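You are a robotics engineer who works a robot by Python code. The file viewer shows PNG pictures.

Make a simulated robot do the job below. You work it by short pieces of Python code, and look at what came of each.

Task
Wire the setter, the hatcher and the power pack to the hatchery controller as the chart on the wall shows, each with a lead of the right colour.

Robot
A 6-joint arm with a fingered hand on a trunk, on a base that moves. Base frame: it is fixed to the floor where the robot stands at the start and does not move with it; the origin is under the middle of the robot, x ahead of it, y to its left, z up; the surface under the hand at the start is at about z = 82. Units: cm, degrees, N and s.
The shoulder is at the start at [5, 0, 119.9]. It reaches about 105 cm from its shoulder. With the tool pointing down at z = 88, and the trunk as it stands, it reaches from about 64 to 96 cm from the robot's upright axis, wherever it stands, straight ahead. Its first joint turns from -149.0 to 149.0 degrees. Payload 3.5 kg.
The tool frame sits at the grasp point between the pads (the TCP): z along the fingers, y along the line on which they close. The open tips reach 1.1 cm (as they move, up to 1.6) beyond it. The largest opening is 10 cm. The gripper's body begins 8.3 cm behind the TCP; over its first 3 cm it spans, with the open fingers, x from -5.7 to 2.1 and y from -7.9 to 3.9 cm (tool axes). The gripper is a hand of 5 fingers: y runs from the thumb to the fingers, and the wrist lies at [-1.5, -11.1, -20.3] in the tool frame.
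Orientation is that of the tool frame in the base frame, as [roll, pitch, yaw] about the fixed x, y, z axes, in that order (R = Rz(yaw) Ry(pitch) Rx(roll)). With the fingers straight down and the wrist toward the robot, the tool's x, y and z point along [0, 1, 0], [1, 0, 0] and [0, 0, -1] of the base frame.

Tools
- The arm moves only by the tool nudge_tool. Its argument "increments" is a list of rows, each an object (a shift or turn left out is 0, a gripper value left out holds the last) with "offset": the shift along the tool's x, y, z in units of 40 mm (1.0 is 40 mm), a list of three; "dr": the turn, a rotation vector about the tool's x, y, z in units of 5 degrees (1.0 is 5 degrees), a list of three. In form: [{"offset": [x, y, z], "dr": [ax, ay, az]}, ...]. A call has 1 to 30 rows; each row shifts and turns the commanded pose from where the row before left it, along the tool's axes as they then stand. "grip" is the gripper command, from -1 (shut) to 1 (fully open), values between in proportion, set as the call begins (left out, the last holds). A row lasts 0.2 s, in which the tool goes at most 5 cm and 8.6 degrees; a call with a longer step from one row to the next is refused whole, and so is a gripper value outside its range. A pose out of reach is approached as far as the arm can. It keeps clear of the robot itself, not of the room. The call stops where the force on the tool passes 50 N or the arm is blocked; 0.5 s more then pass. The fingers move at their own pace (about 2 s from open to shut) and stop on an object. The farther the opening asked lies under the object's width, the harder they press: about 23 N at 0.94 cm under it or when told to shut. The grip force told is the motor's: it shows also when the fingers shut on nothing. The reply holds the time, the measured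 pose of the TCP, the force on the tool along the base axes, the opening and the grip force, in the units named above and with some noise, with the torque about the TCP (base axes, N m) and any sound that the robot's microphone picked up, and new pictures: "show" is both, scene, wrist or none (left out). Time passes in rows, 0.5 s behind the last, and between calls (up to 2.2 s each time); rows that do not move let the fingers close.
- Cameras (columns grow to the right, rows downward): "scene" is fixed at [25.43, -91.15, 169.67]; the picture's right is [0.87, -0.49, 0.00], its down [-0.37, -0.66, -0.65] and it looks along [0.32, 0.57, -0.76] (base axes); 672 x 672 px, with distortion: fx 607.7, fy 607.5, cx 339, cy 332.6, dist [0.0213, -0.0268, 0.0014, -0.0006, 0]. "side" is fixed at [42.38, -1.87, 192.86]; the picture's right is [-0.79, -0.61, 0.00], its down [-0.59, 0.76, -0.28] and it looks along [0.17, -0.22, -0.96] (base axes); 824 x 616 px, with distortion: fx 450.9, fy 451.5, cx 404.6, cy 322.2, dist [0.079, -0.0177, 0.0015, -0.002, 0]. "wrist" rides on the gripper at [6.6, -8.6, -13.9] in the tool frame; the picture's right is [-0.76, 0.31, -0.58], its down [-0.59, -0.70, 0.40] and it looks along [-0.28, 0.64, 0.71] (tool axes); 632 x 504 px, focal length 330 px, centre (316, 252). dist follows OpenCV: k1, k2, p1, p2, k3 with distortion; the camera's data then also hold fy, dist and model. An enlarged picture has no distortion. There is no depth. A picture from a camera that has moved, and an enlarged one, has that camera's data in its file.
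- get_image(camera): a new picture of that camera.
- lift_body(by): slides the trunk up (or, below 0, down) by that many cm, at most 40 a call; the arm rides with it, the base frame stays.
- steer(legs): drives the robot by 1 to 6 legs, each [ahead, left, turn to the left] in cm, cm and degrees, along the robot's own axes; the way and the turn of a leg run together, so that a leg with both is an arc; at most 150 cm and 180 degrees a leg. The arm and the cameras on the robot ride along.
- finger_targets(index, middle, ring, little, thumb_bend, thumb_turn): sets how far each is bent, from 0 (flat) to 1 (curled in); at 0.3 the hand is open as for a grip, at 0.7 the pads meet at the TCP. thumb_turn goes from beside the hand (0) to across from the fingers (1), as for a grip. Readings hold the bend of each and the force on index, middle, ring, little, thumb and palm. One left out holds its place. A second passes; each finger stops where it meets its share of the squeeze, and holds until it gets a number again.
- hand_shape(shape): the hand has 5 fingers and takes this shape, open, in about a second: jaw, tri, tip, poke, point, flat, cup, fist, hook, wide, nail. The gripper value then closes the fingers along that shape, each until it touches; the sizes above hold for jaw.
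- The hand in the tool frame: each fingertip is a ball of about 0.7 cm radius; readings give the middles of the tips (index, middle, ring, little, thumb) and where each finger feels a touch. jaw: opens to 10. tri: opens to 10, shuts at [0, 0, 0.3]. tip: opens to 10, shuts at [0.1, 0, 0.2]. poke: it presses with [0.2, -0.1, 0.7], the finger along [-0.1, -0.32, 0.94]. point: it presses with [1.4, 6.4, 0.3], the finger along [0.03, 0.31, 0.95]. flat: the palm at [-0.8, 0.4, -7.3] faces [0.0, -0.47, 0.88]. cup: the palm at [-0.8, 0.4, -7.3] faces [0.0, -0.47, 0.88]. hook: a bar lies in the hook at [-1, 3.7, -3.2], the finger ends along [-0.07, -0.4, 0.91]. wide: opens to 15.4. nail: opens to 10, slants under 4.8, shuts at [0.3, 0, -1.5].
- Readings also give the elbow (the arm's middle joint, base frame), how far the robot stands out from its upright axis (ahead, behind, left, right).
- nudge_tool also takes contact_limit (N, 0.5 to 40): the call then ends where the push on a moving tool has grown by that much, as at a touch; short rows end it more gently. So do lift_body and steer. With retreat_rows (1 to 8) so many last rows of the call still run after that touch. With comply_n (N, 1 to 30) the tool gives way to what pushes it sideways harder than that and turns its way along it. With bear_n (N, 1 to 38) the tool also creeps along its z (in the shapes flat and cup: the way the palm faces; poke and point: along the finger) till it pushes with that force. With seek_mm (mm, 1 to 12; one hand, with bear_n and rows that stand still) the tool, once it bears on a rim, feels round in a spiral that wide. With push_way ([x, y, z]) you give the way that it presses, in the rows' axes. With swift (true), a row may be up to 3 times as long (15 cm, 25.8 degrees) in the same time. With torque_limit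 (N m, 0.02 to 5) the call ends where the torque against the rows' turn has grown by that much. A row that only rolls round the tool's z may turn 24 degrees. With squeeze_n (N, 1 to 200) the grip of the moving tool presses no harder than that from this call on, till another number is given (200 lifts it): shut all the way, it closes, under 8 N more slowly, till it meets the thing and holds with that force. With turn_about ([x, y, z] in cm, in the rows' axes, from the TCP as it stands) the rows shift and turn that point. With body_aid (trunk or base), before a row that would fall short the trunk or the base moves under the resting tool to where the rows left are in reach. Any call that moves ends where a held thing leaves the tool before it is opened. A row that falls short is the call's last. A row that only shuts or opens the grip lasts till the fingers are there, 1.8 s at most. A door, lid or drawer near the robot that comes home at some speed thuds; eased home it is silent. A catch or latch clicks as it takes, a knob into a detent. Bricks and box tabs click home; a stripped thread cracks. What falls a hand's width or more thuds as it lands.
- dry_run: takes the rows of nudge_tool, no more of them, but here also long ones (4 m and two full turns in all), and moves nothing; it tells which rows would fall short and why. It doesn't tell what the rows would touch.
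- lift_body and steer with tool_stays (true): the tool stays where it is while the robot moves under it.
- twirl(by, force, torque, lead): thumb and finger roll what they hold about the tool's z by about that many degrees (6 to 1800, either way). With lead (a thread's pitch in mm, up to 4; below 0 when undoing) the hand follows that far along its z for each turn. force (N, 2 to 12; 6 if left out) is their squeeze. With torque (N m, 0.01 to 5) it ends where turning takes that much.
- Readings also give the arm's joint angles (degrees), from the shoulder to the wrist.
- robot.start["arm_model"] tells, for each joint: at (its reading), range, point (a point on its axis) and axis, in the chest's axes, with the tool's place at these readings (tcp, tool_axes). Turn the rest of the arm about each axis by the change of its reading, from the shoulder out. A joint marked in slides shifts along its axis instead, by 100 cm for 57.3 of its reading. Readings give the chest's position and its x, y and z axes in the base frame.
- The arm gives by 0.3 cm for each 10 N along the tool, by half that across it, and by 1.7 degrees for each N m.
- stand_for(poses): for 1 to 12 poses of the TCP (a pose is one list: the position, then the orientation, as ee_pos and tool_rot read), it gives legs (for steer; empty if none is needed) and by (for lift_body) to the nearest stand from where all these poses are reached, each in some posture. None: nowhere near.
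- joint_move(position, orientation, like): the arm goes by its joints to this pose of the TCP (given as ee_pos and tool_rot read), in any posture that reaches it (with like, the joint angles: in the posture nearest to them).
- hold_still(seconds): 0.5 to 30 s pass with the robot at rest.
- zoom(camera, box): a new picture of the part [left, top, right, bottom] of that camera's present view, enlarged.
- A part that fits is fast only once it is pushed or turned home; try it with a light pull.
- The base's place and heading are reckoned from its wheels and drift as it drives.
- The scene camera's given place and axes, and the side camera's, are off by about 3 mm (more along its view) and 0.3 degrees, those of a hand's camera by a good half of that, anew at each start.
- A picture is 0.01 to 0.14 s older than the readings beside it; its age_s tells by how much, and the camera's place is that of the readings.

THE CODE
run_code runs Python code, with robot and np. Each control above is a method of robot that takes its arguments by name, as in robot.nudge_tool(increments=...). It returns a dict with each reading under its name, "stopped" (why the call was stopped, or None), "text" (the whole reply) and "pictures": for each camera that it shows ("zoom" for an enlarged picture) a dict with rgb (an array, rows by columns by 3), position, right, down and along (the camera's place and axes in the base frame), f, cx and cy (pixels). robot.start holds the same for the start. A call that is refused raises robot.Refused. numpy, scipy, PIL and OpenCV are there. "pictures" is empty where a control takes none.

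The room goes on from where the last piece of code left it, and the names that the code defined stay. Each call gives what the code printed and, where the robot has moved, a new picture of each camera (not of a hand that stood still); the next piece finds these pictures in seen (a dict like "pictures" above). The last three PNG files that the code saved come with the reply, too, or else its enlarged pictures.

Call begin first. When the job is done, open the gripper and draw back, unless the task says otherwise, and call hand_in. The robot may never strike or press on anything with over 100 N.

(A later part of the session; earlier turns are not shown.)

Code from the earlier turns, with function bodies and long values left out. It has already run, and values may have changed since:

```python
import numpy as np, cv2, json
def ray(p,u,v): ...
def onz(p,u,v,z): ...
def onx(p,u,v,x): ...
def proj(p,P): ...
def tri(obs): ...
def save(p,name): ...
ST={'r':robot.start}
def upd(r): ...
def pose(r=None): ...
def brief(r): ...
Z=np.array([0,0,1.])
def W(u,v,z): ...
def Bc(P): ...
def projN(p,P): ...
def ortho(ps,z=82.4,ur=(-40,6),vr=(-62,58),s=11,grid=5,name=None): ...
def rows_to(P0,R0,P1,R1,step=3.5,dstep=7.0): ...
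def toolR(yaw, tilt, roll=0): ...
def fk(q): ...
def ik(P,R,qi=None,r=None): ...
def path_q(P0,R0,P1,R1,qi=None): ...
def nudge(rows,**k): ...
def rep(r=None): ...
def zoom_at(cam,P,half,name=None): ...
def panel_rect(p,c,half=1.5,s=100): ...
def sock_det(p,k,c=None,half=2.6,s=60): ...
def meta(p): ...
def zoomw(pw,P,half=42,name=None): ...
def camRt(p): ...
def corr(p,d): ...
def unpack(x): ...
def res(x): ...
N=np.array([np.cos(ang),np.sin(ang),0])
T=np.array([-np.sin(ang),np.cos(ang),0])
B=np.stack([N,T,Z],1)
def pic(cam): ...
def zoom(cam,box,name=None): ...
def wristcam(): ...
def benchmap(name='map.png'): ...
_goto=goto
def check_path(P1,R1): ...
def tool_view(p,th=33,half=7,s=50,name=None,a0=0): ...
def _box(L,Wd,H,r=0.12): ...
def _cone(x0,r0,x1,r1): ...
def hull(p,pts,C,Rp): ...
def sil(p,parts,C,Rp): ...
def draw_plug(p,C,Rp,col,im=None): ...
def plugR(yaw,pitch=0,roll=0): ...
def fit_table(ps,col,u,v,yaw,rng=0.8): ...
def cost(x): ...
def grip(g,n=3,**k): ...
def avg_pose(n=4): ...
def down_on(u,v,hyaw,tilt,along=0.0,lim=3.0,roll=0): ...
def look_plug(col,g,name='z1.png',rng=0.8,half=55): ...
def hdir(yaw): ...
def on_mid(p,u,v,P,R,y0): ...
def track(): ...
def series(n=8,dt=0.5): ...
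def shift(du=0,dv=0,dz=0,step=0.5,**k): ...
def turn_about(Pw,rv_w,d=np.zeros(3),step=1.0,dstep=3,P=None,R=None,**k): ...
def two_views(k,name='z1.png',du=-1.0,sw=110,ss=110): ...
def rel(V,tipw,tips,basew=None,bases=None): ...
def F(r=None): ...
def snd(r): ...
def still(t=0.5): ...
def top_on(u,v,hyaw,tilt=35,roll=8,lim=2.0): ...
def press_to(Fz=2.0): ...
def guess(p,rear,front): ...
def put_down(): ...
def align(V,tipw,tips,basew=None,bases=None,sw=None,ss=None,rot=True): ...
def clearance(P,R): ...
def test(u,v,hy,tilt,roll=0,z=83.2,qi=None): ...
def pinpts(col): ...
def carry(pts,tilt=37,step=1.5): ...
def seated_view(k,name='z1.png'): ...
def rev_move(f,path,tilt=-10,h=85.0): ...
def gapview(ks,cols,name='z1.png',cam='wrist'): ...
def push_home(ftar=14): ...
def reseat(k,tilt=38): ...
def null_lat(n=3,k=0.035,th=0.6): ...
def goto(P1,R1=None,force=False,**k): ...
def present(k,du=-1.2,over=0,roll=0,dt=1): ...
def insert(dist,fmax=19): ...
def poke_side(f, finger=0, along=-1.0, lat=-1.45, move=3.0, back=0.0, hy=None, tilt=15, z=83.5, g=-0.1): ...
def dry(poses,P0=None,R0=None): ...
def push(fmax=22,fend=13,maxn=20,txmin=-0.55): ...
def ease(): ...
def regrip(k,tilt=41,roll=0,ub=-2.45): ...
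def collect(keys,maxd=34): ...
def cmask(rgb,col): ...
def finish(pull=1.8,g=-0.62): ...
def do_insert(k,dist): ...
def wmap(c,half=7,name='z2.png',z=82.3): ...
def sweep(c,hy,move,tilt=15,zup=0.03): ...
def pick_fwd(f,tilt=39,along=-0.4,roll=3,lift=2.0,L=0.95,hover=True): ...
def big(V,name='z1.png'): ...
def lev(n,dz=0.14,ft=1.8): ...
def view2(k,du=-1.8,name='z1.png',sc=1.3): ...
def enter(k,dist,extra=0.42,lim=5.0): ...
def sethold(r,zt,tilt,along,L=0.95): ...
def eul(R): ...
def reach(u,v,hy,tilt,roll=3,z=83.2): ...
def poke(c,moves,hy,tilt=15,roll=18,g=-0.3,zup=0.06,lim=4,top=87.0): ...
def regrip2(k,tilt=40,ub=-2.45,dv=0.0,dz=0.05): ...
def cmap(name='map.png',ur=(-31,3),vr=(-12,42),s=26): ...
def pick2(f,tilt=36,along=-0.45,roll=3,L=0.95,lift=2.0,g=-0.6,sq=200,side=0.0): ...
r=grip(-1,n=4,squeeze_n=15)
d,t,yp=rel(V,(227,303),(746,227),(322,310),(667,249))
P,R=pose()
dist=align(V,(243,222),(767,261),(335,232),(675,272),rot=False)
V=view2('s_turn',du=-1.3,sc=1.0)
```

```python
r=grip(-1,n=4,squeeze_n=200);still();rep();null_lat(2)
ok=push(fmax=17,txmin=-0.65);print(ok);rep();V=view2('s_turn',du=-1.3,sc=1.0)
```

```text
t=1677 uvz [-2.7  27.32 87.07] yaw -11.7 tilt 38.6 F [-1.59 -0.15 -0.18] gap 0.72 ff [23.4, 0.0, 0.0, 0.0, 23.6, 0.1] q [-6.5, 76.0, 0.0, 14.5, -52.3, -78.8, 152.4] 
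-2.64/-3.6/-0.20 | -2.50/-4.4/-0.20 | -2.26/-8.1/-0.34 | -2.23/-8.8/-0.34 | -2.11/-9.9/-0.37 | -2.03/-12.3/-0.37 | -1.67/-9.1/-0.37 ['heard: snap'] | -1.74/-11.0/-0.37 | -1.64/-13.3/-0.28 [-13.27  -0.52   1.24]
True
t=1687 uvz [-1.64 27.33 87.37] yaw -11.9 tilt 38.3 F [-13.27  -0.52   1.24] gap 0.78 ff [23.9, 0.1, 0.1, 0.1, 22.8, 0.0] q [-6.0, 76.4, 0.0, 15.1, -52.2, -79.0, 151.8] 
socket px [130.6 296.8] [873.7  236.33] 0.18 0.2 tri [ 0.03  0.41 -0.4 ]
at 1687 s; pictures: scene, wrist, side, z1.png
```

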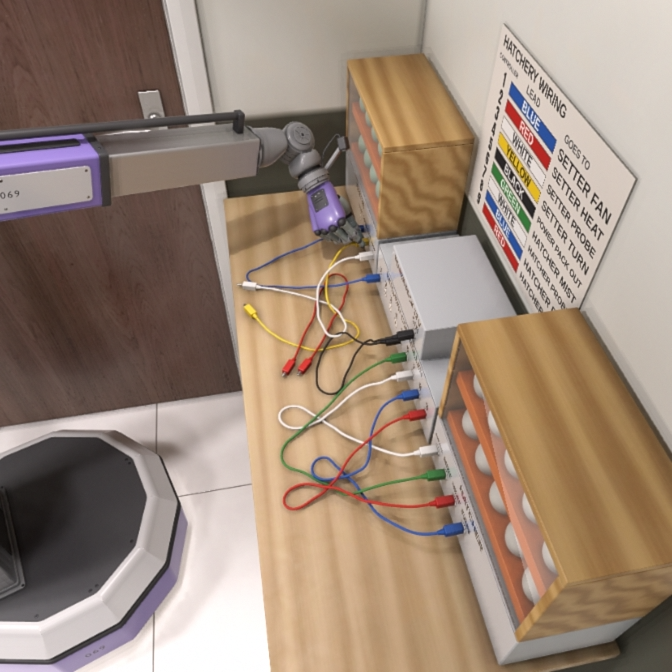

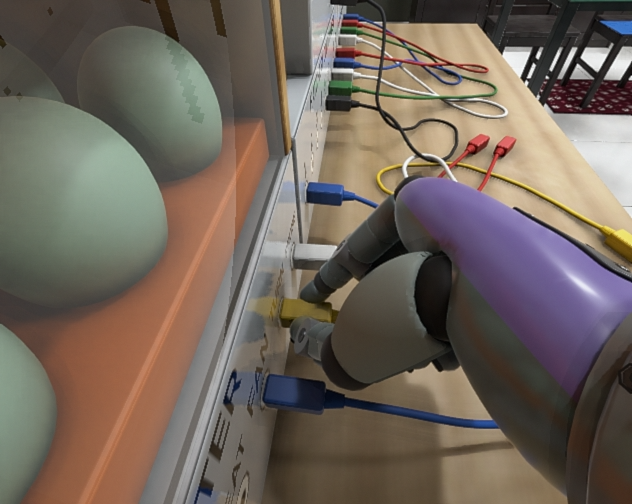

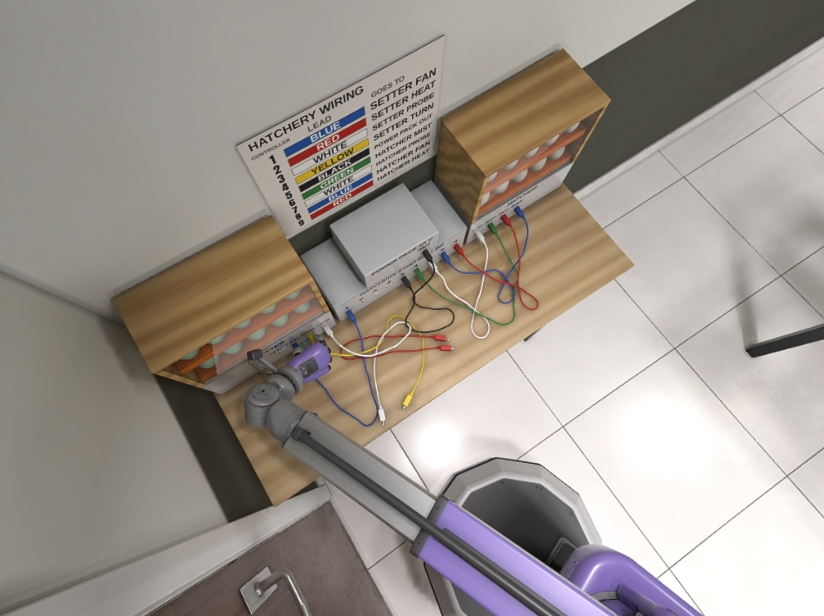

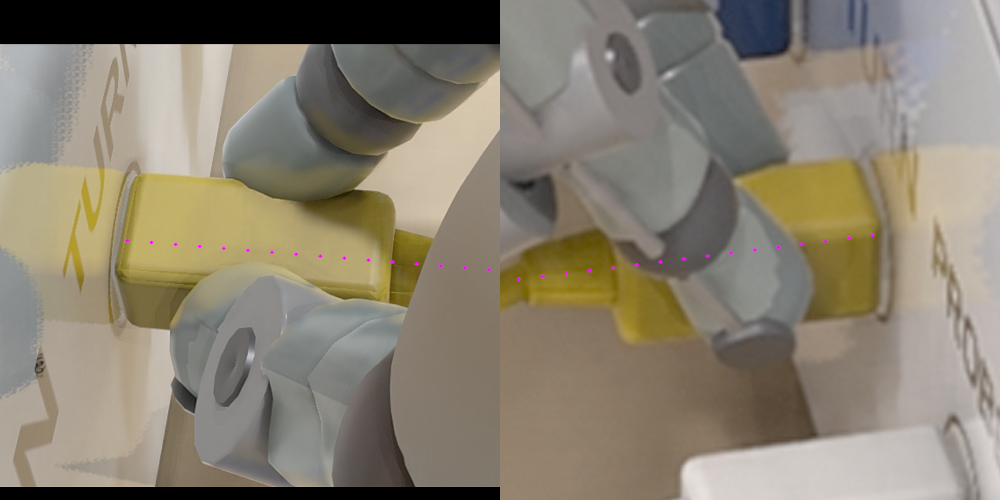

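```python
finish(pull=1.5)
way=[(W(-8,26,96),toolR(5,30)),(W(-10,5,103),toolR(25,20)),(W(-14,-20,102),toolR(70,20))]
print(dry(way))
for P,R in way: goto(P,R)
still();m=cmap()
save(zoom_at('scene',W(-15,12,82.5),80)['rgb'],'z1.png')
```

```text
pull [(-1.8, -7.5), (-1.79, -3.1), (-1.84, -1.7), (-1.95, 0.3), (-1.96, 2.2)]
rest F [-1.8  -1.42  0.63]
[] [0.5, 0.0, 0.1, 0.1, 0.0, 0.0] 2.1
[0.1, 0.1, 0.0, 0.0, 0.0, 0.0] []
t=1701 uvz [-4.74 27.16 91.73] yaw -11.7 tilt 38.6 F [-0.06 -0.19 -0.1 ] gap 2.61 ff [0.1, 0.0, 0.0, 0.1, 0.1, 0.0] q [-7.1, 79.4, 0.0, 12.9, -51.7, -81.4, 150.2] 
ok
at 1707 s; pictures: scene, wrist, side, map.png, z1.png
```

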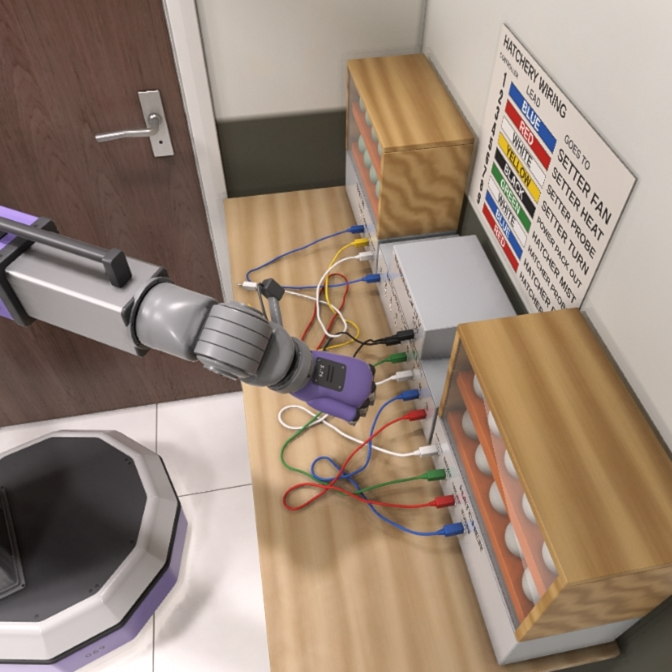

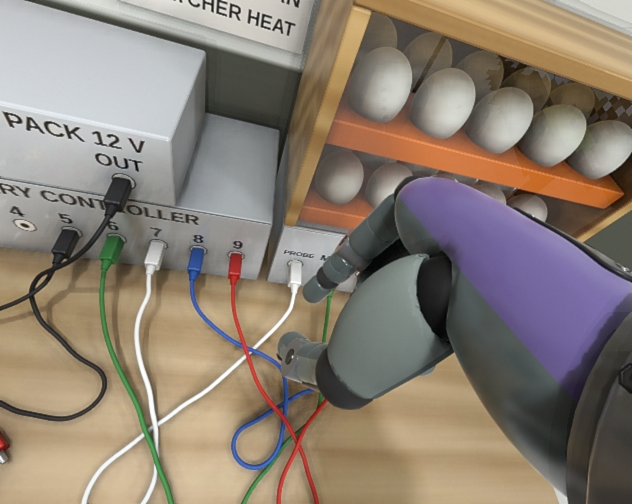

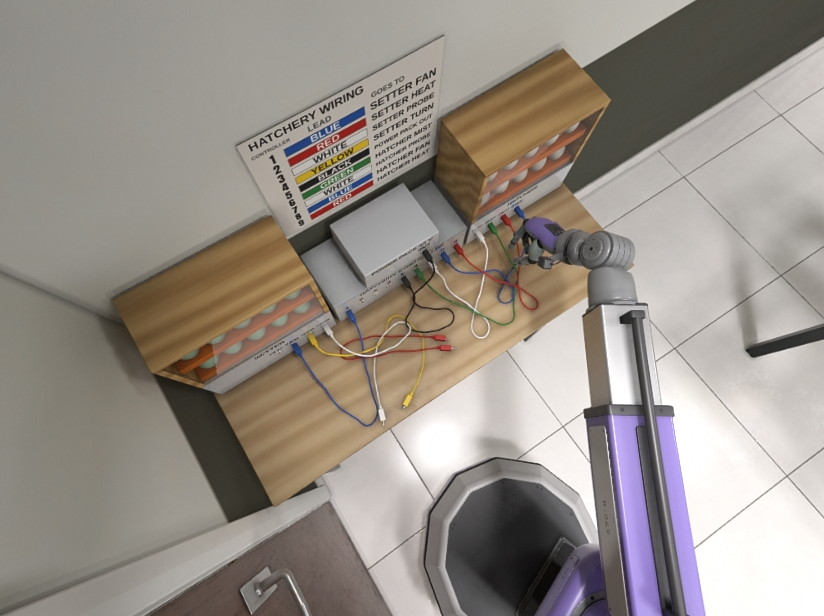

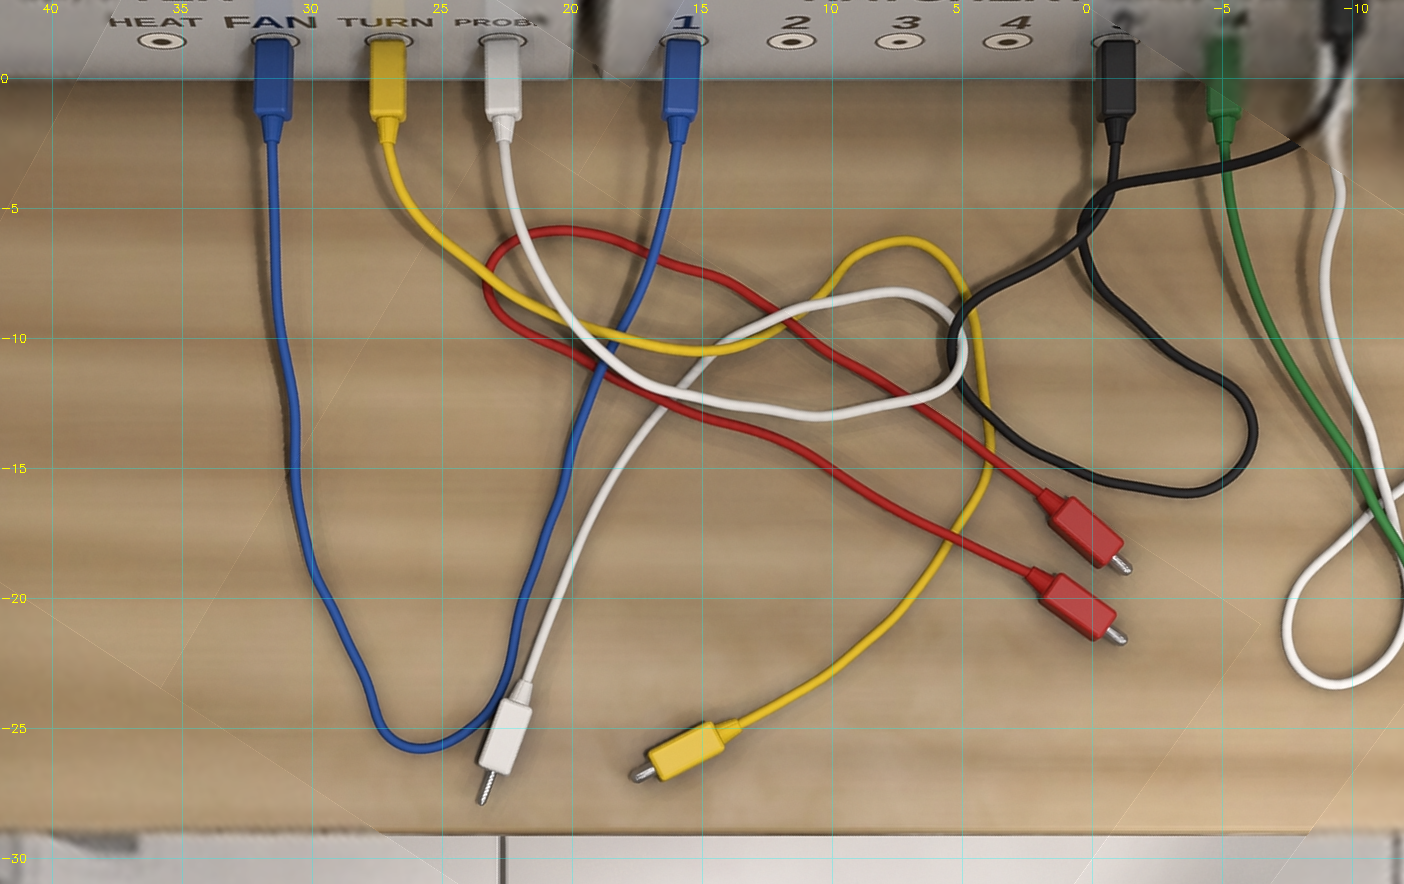

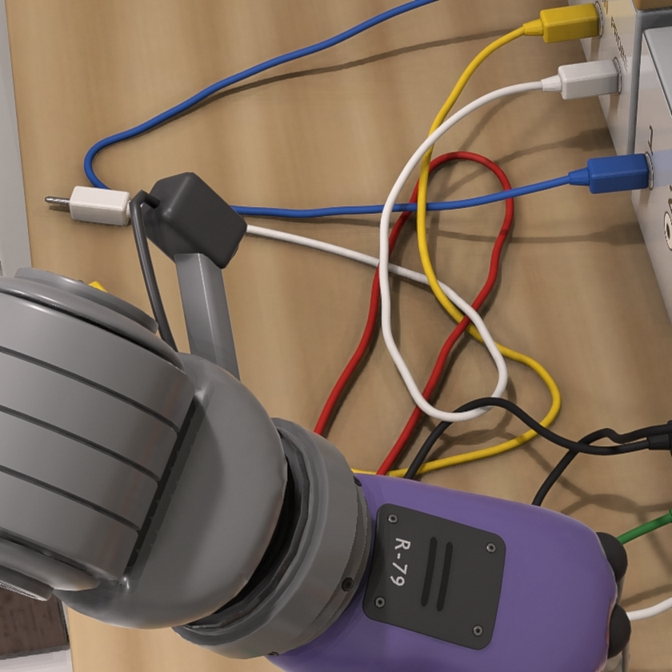

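```python
R=toolR(100,15,18)
print(dry([(W(-18,-6,92),toolR(100,15,10)),(W(-22.5,-2.5,84),R),(W(-25,1,84),R)]))
goto(W(-18,-6,92),toolR(100,15,10));still()
frb,_,i1=look_plug('red',(-20.3,0.6,-122),name=None)
fra,_,i2=look_plug('red',(-17.6,0.1,-133),name=None)
save(np.hstack([i1,i2]),'z1.png')
```

```text
ok
plug red [ -20.48    0.72 -126.27] fill 0.98
plug red [ -17.63    0.39 -131.51] fill 0.97
at 1709 s; pictures: scene, wrist, side, z1.png
```

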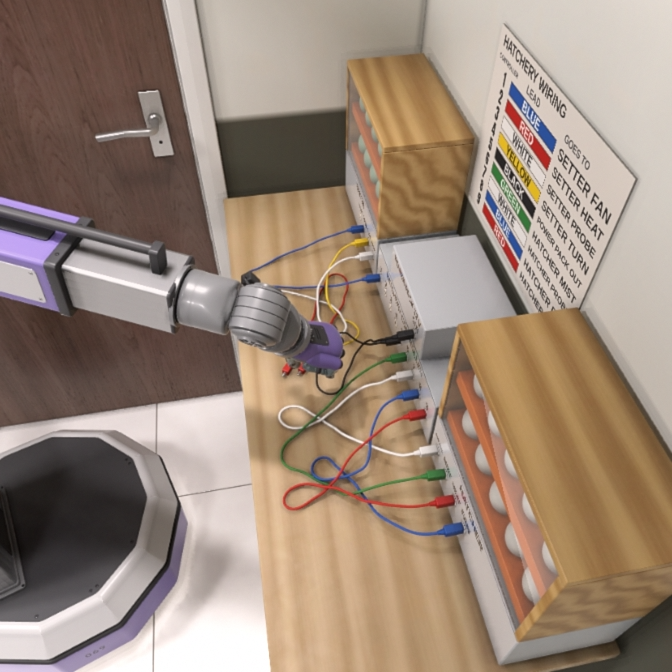

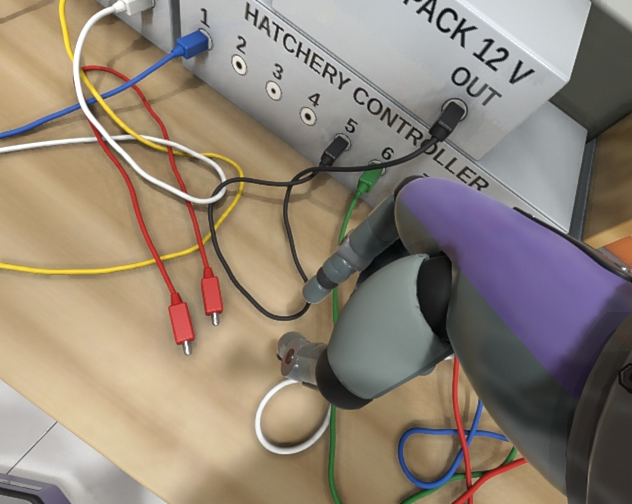

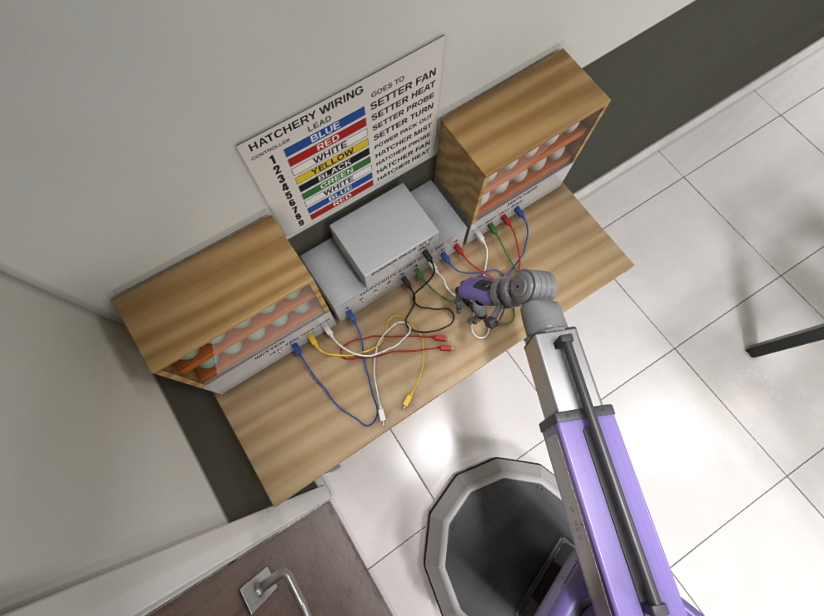

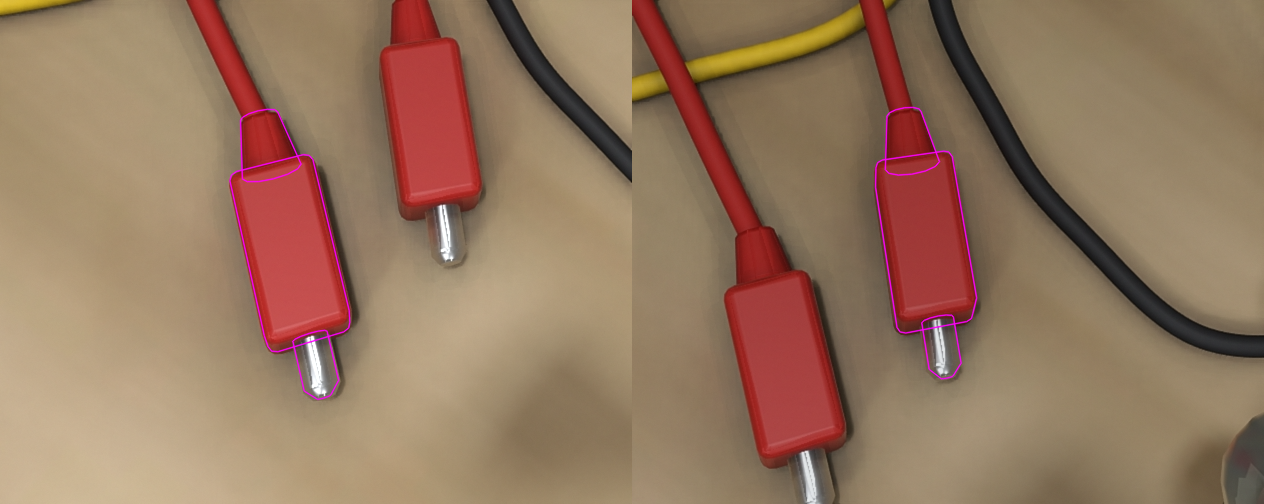

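```python
poke((-20.3,-2.2),[(-1.0,1.3),(-1.2,1.2)],hy=100)
grip(-0.57,n=2)
goto(W(-18,-4,91),toolR(100,15,5));still()
frb,_,i1=look_plug('red',(-22,2.3,-145),name='z1.png',rng=1.2)
hy=frb[2]+180
for tilt in (-10,-20,-30):
    pts=[(W(frb[0],frb[1],89),toolR(hy,tilt)),(W(frb[0],frb[1],83.2),toolR(hy,tilt))]
    path=[(-23,6,0),(-22,13,-30),(-20,22,-55),(-19,30,-68),(-18.5,35,-72)]
    print(tilt,dry(pts),dry(pts+[(W(w[0],w[1],86),toolR(w[2],tilt)) for w in path]),clearance(*pts[1]),[clearance(W(w[0],w[1],83.2),toolR(w[2],tilt)) for w in path])
```

```text
('idxMCP', 16.8)
STOP stopped in row 14: the force on the tool changed by as much as was asked; the commanded pose now lies on the row's line, as far along as the tool got
tip [-20.32  -2.26  82.82] [0.03 0.8  2.41] [[-0.44, 2.88, 1.02], None, None, None, None]
[-0.79  0.47  0.2 ]
[-0.03  0.41  0.  ]
plug red [ -21.69    2.38 -137.74] fill 0.98
-10 ok would fall short: row 12, 13, 14 (row 12: joint 5 at its end (1 is at the shoulder); short by 2.2 cm and 6.0 d ('idxMCP', 17.7) [('cam', 12.1), ('cam', 7.9), ('cam', 5.0), ('wrist', 3.3), ('wrist', 2.7)]
-20 ok would fall short: row 11, 12, 13, 14 (row 11: joint 5 at its end (1 is at the shoulder); short by 3.6 cm and 9 ('idxMCP', 16.8) [('cam', 9.6), ('cam', 5.6), ('wrist', 3.1), ('wrist', 2.0), ('wrist', 1.6)]
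-30 ok would fall short: row 10, 11, 12, 13, 14 (row 10: joint 5 at its end (1 is at the shoulder); short by 3.2 cm a ('idxMCP', 16.0) [('cam', 7.6), ('cam', 3.8), ('wrist', 1.2), ('wrist', 0.7), ('wrist', 0.6)]
at 1727 s; pictures: scene, wrist, side, z1.png
```

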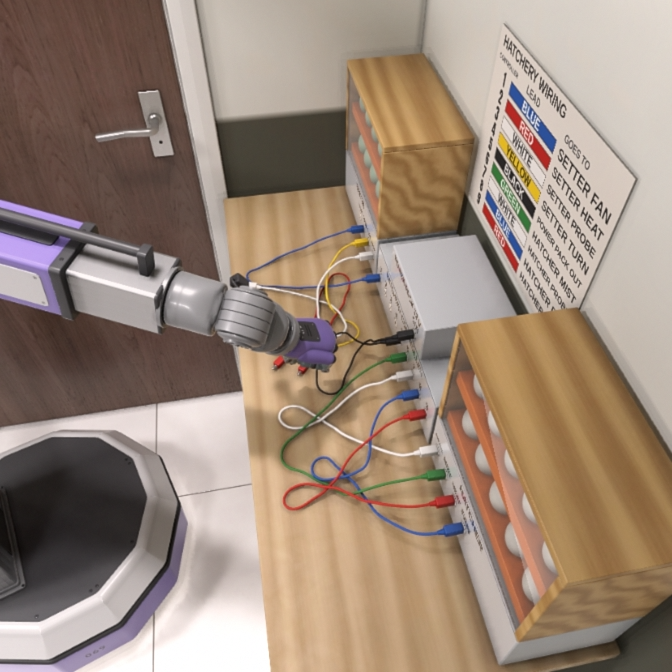

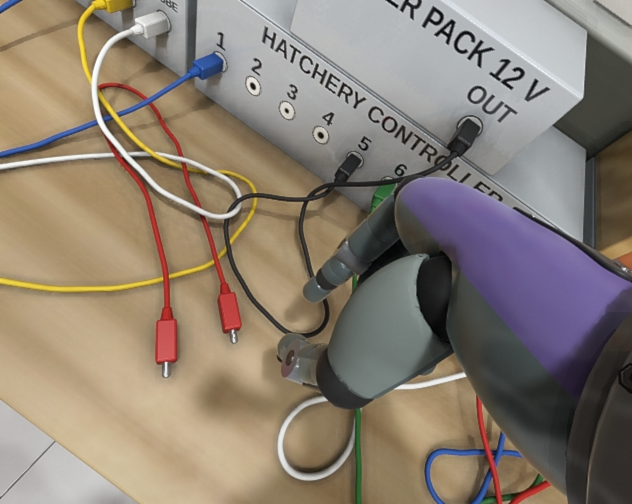

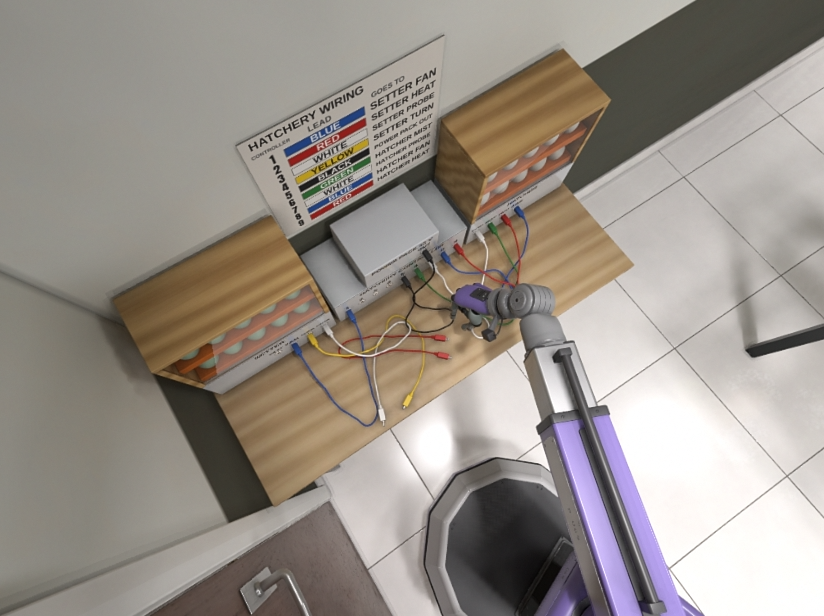

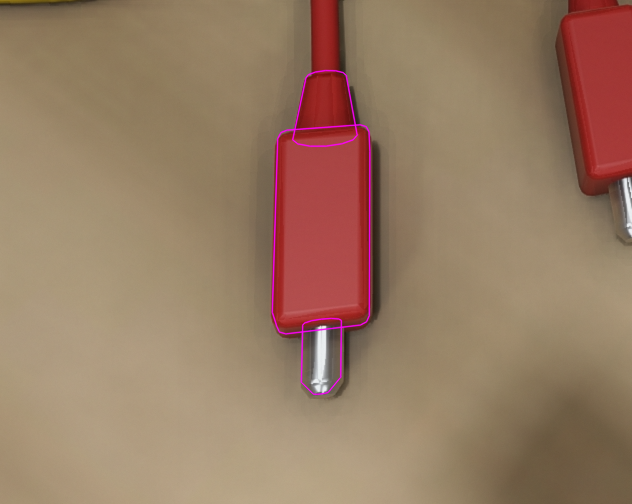

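```python
for tilt,roll in ((-10,3),(-5,5),(0,5),(-5,10)):
    pts=[(W(frb[0],frb[1],89),toolR(hy,tilt,roll)),(W(frb[0],frb[1],83.2),toolR(hy,tilt,roll))]
    path=[(-23,6,0),(-22,13,-25),(-20,22,-42),(-18.5,30,-50),(-17,36.5,-55)]
    print(tilt,roll,dry(pts),dry(pts+[(W(w[0],w[1],86),toolR(w[2],tilt,roll)) for w in path]+[(W(-17,36.5,83.2),toolR(-55,tilt,roll))]),[clearance(W(w[0],w[1],83.2),toolR(w[2],tilt,roll)) for w in path])
    test(-17,36.5,-55,tilt,roll,qi=np.array([-10,75,0,15,-10,-100,140.]))
print(ST['r']['text'][:100])
```

```text
-10 3 ok ok [('cam', 12.2), ('cam', 8.3), ('cam', 5.2), ('cam', 3.9), ('cam', 2.6)]
(-17, 36.5, -55, -10, 3) ('cam', 2.6) [  -4.19   78.29    0.     17.49    1.1  -113.46  164.32]
-5 5 ok ok [('cam', 13.3), ('cam', 9.6), ('cam', 6.5), ('cam', 5.1), ('cam', 3.7)]
(-17, 36.5, -55, -5, 5) ('cam', 3.7) [  -5.38   78.44    0.     16.83   -1.99 -110.68  166.95]
0 5 ok ok [('cam', 14.5), ('cam', 10.6), ('cam', 7.5), ('cam', 5.9), ('cam', 4.5)]
(-17, 36.5, -55, 0, 5) ('cam', 4.5) [  -6.71   78.36   -0.     16.66   -5.42 -109.87  169.9 ]
-5 10 ok ok [('cam', 13.0), ('cam', 10.5), ('cam', 7.4), ('cam', 6.1), ('cam', 4.8)]
(-17, 36.5, -55, -5, 10) ('cam', 4.8) [  -5.11   78.71    0.     15.71   -1.21 -106.02  166.59]
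time_s: 1727.2
ee_pos: [50.69, -33.23, 90.93]
tool_rot: [-174.8, -15.0, 80.1]
contact_force: [0.0, 0
at 1727 s; pictures: scene, wrist, side
```

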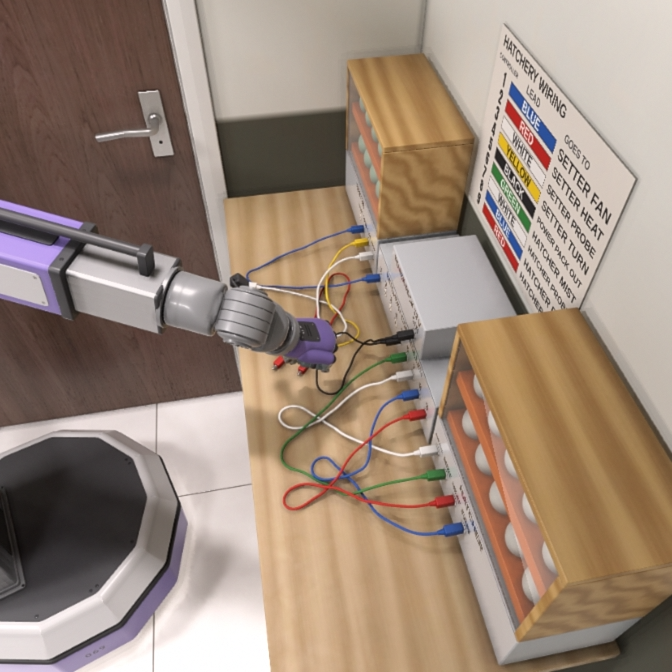

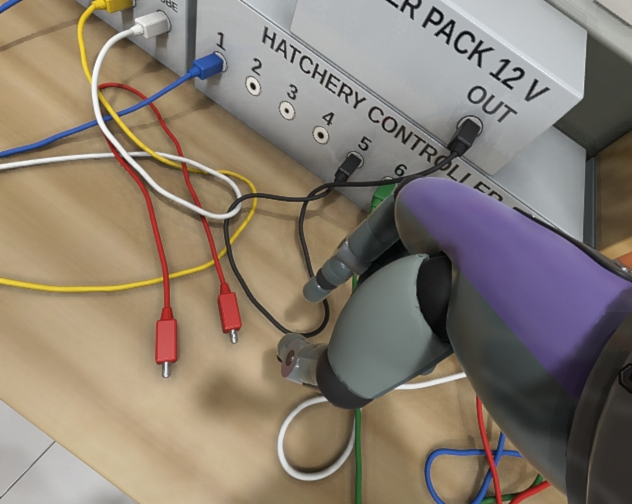

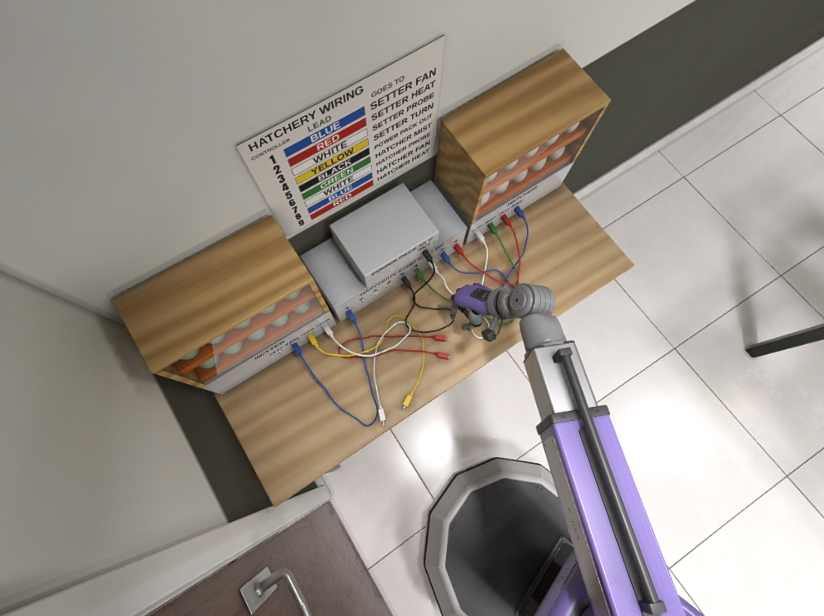

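```python
pre=[(W(-19,12,92),toolR(120,20))]
for hyw in (163,155,148):
    for tilt in (30,36):
        print(hyw,tilt,dry(pre+[(W(-25,22.5,88),toolR(hyw,tilt,3)),(W(-27,23,83.2),toolR(hyw,tilt,3)),(W(-24.5,22.3,83.2),toolR(hyw,tilt,3))]))
goto(*pre[0]);goto(W(-21,19,88.5),toolR(140,25));still()
fwb,_,i1=look_plug('white',(-25.4,22.6,163),name='z1.png')
p=pic('wrist');ps=[p,zoomw(wristcam(),W(-25,22,82.3),100)]
ortho(ps,z=82.3,ur=(-31,-19),vr=(13,30),s=45,grid=2,name='z2.png');
```

```text
163 30 would fall short: row 5, 6, 7 (row 5: the arm would meet the robot's body; short by 0.9 cm and 3.0 degrees; no
163 36 would fall short: row 5, 6, 7 (row 5: the arm would meet the robot's body; short by 1.5 cm and 5.0 degrees; no
155 30 ok
155 36 ok
148 30 ok
148 36 ok
plug white [-25.54  22.66 160.29] fill 1.00
at 1730 s; pictures: scene, wrist, side, z1.png, z2.png
```

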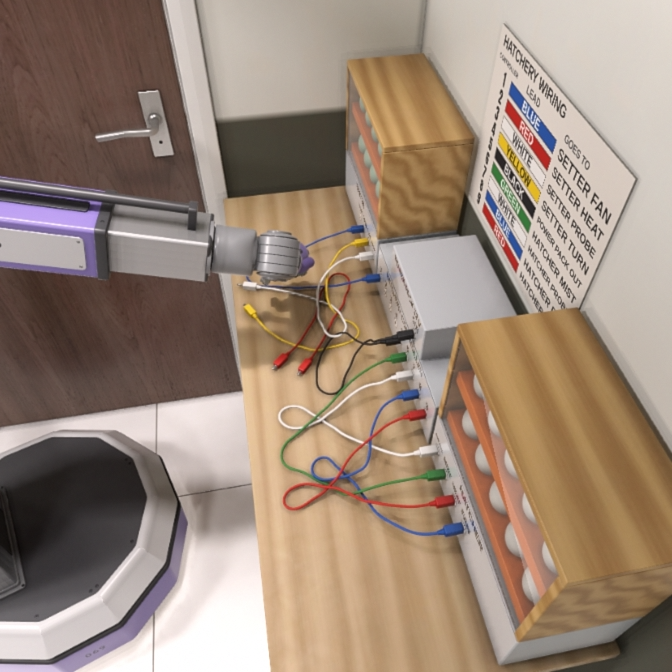

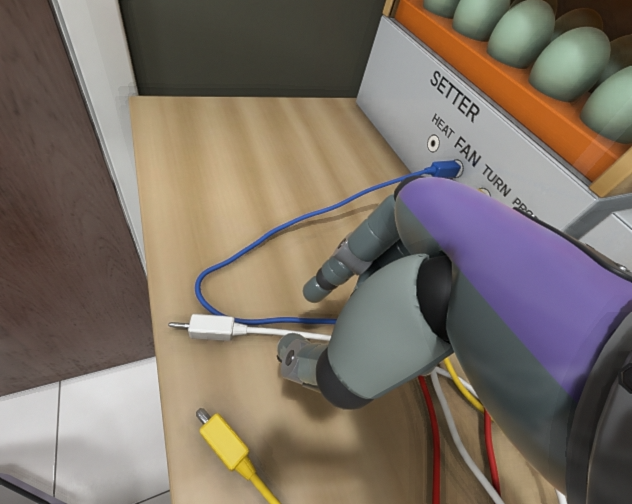

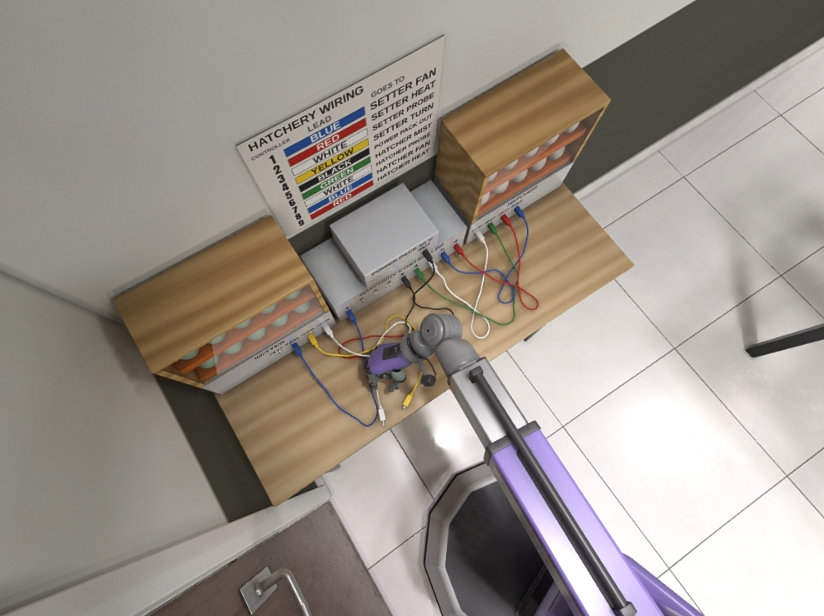

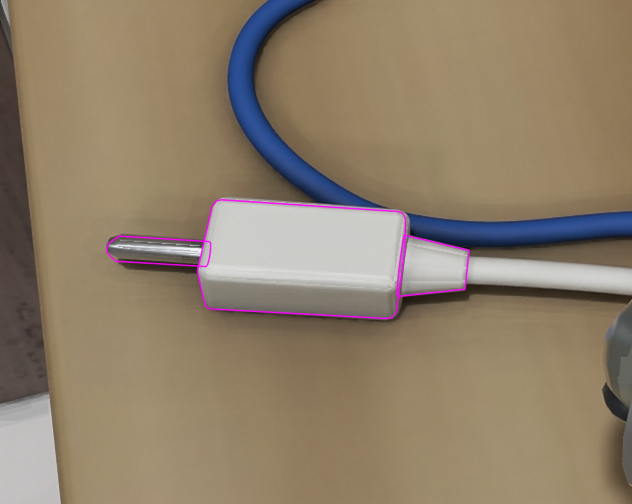

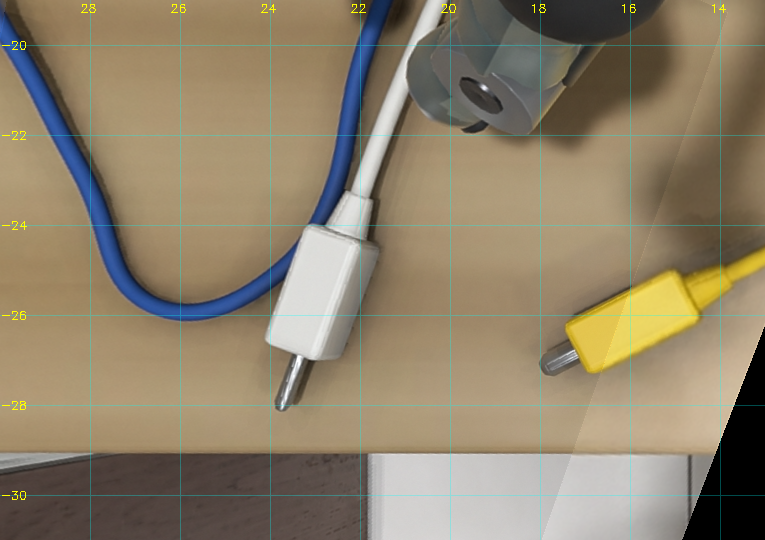

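```python
goto(W(-15,16,89),toolR(150,15));still()
p=pic('wrist');ps=[p,zoomw(wristcam(),W(-20,21,82.3),90)]
ortho(ps,z=82.25,ur=(-28,-13),vr=(14,28),s=50,grid=1,name='z2.png');
```

```text
at 1731 s; pictures: scene, wrist, side, z2.png
```

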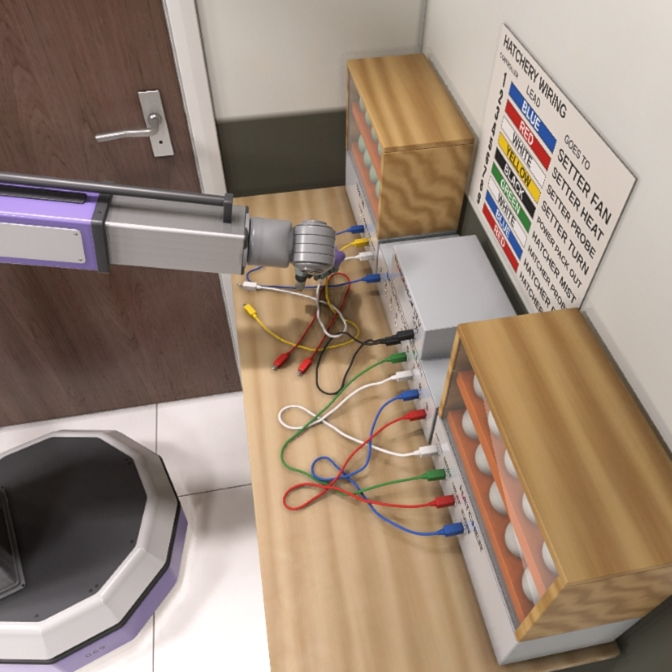

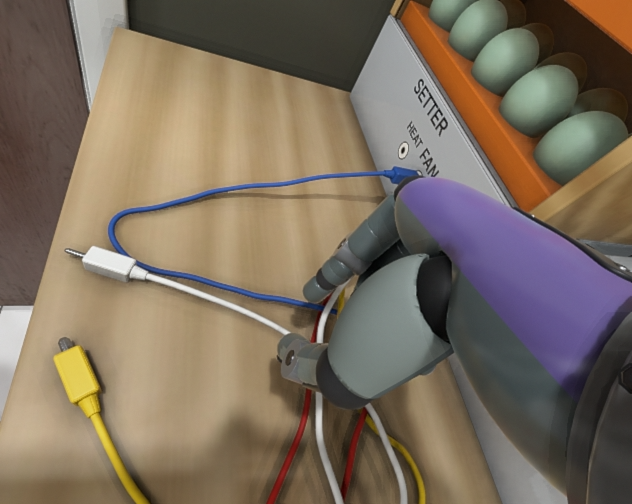

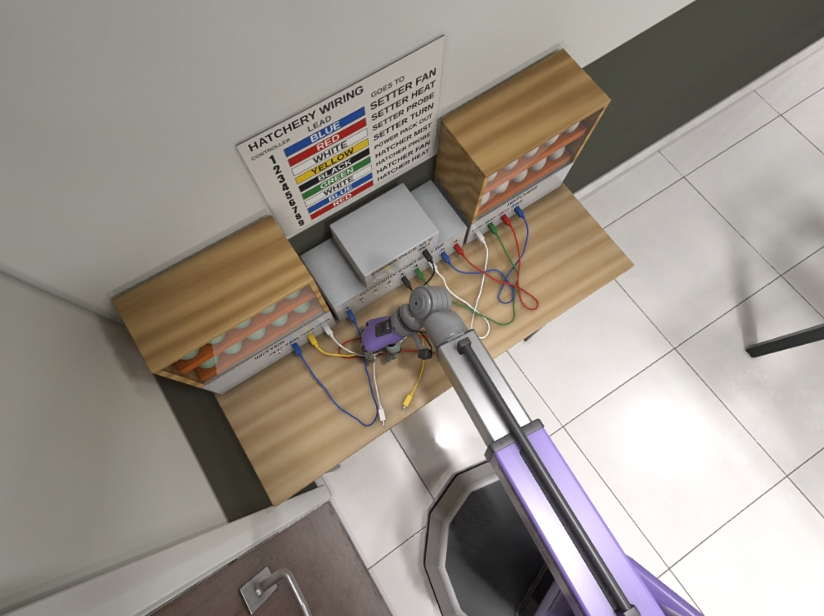

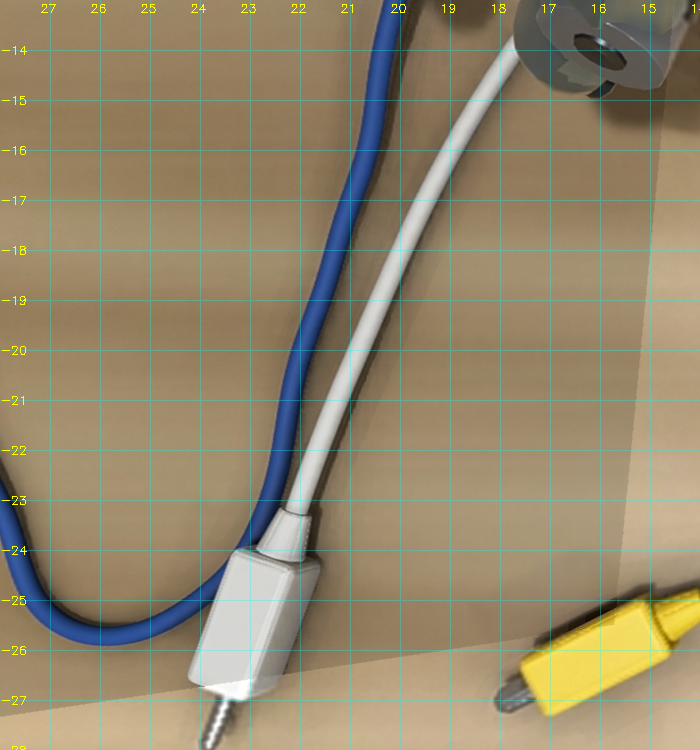

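```python
r=grip(-0.57,n=3);tp=np.array(r['fingertips'][0]);print(tp)
def ipose(u,v,z,hy,tilt,roll=3):
    R=toolR(hy,tilt,roll);return W(u,v,z)-R@tp,R
P,R=ipose(-15.5,19.4,86.5,150,8);print(clearance(P-Z*3.6,R))
goto(P,R,fix=1);goto(P-Z*2.3,R,step=0.7,fix=2)
_goto(P-Z*4.0,R,step=0.13,contact_limit=2.2);still()
Pn,Rn=avg_pose(2);z0=Bc(Pn+Rn@tp);print('tip',z0,F(),ST['r'].get('touch'))
save(zoomw(wristcam(),pose()[0],70)['rgb'],'z1.png')
```

```text
[0.1  1.76 0.41]
('litMCP', 9.1)
STOP stopped in row 15: the force on the tool changed by as much as was asked; the commanded pose now lies on the row's line, as far along as the tool got
tip [-15.63  19.48  82.89] [ 0.02 -0.25 -0.06] None
at 1741 s; pictures: scene, wrist, side, z1.png
```

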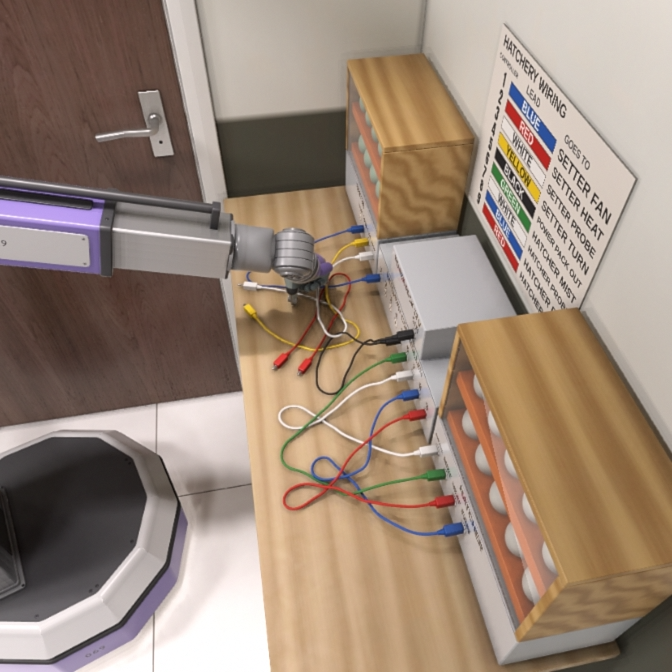

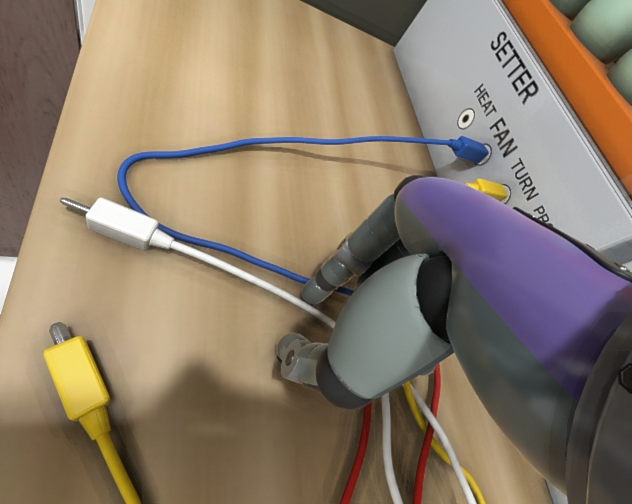

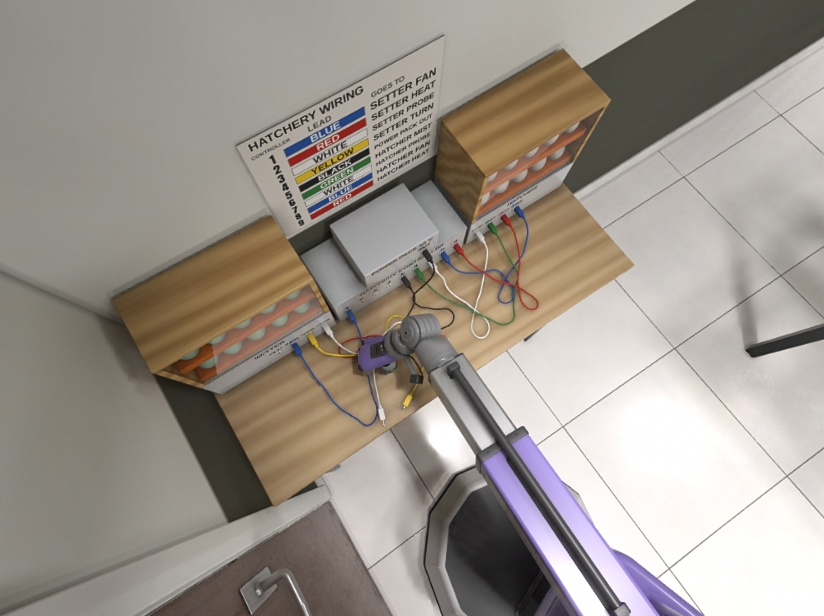

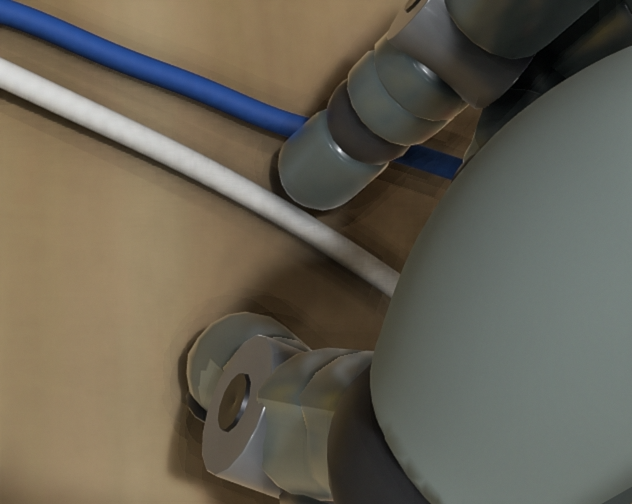

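```python
for w in [(-18.5,21.3,82.97,152,14),(-21.0,22.6,82.97,154,26),(-22.6,23.3,82.95,155,34)]:
    P,R=ipose(*w);P0,R0=avg_pose(2)
    r=nudge(rows_to(P0,R0,P,R,step=0.35,dstep=1.5),contact_limit=5);still();Pn,Rn=pose();print(Bc(Pn+Rn@tp),F(),r['stopped'])
    if r['stopped']: break
fwb,_,i1=look_plug('white',tuple(fwb),name='z2.png');rep()
save(zoomw(wristcam(),pose()[0],70)['rgb'],'z1.png')
```

```text
[-18.37  21.34  82.89] [-0.17 -0.25  0.24] None
[-21.04  22.57  83.01] [ 0.17 -0.41  0.2 ] None
[-22.5   23.23  82.86] [ 0.32 -0.37  0.55] None
plug white [-25.25  22.5  162.38] fill 1.00
t=1752 uvz [-22.95  21.52  83.23] yaw 155.0 tilt 33.9 F [ 0.32 -0.37  0.55] gap 2.11 ff [0.1, 0.0, 0.0, 0.1, 0.1, 0.1] q [22.1, 72.2, 0.0, 10.1, 43.8, -89.1, -63.5]
at 1752 s; pictures: scene, wrist, side, z2.png, z1.png
```

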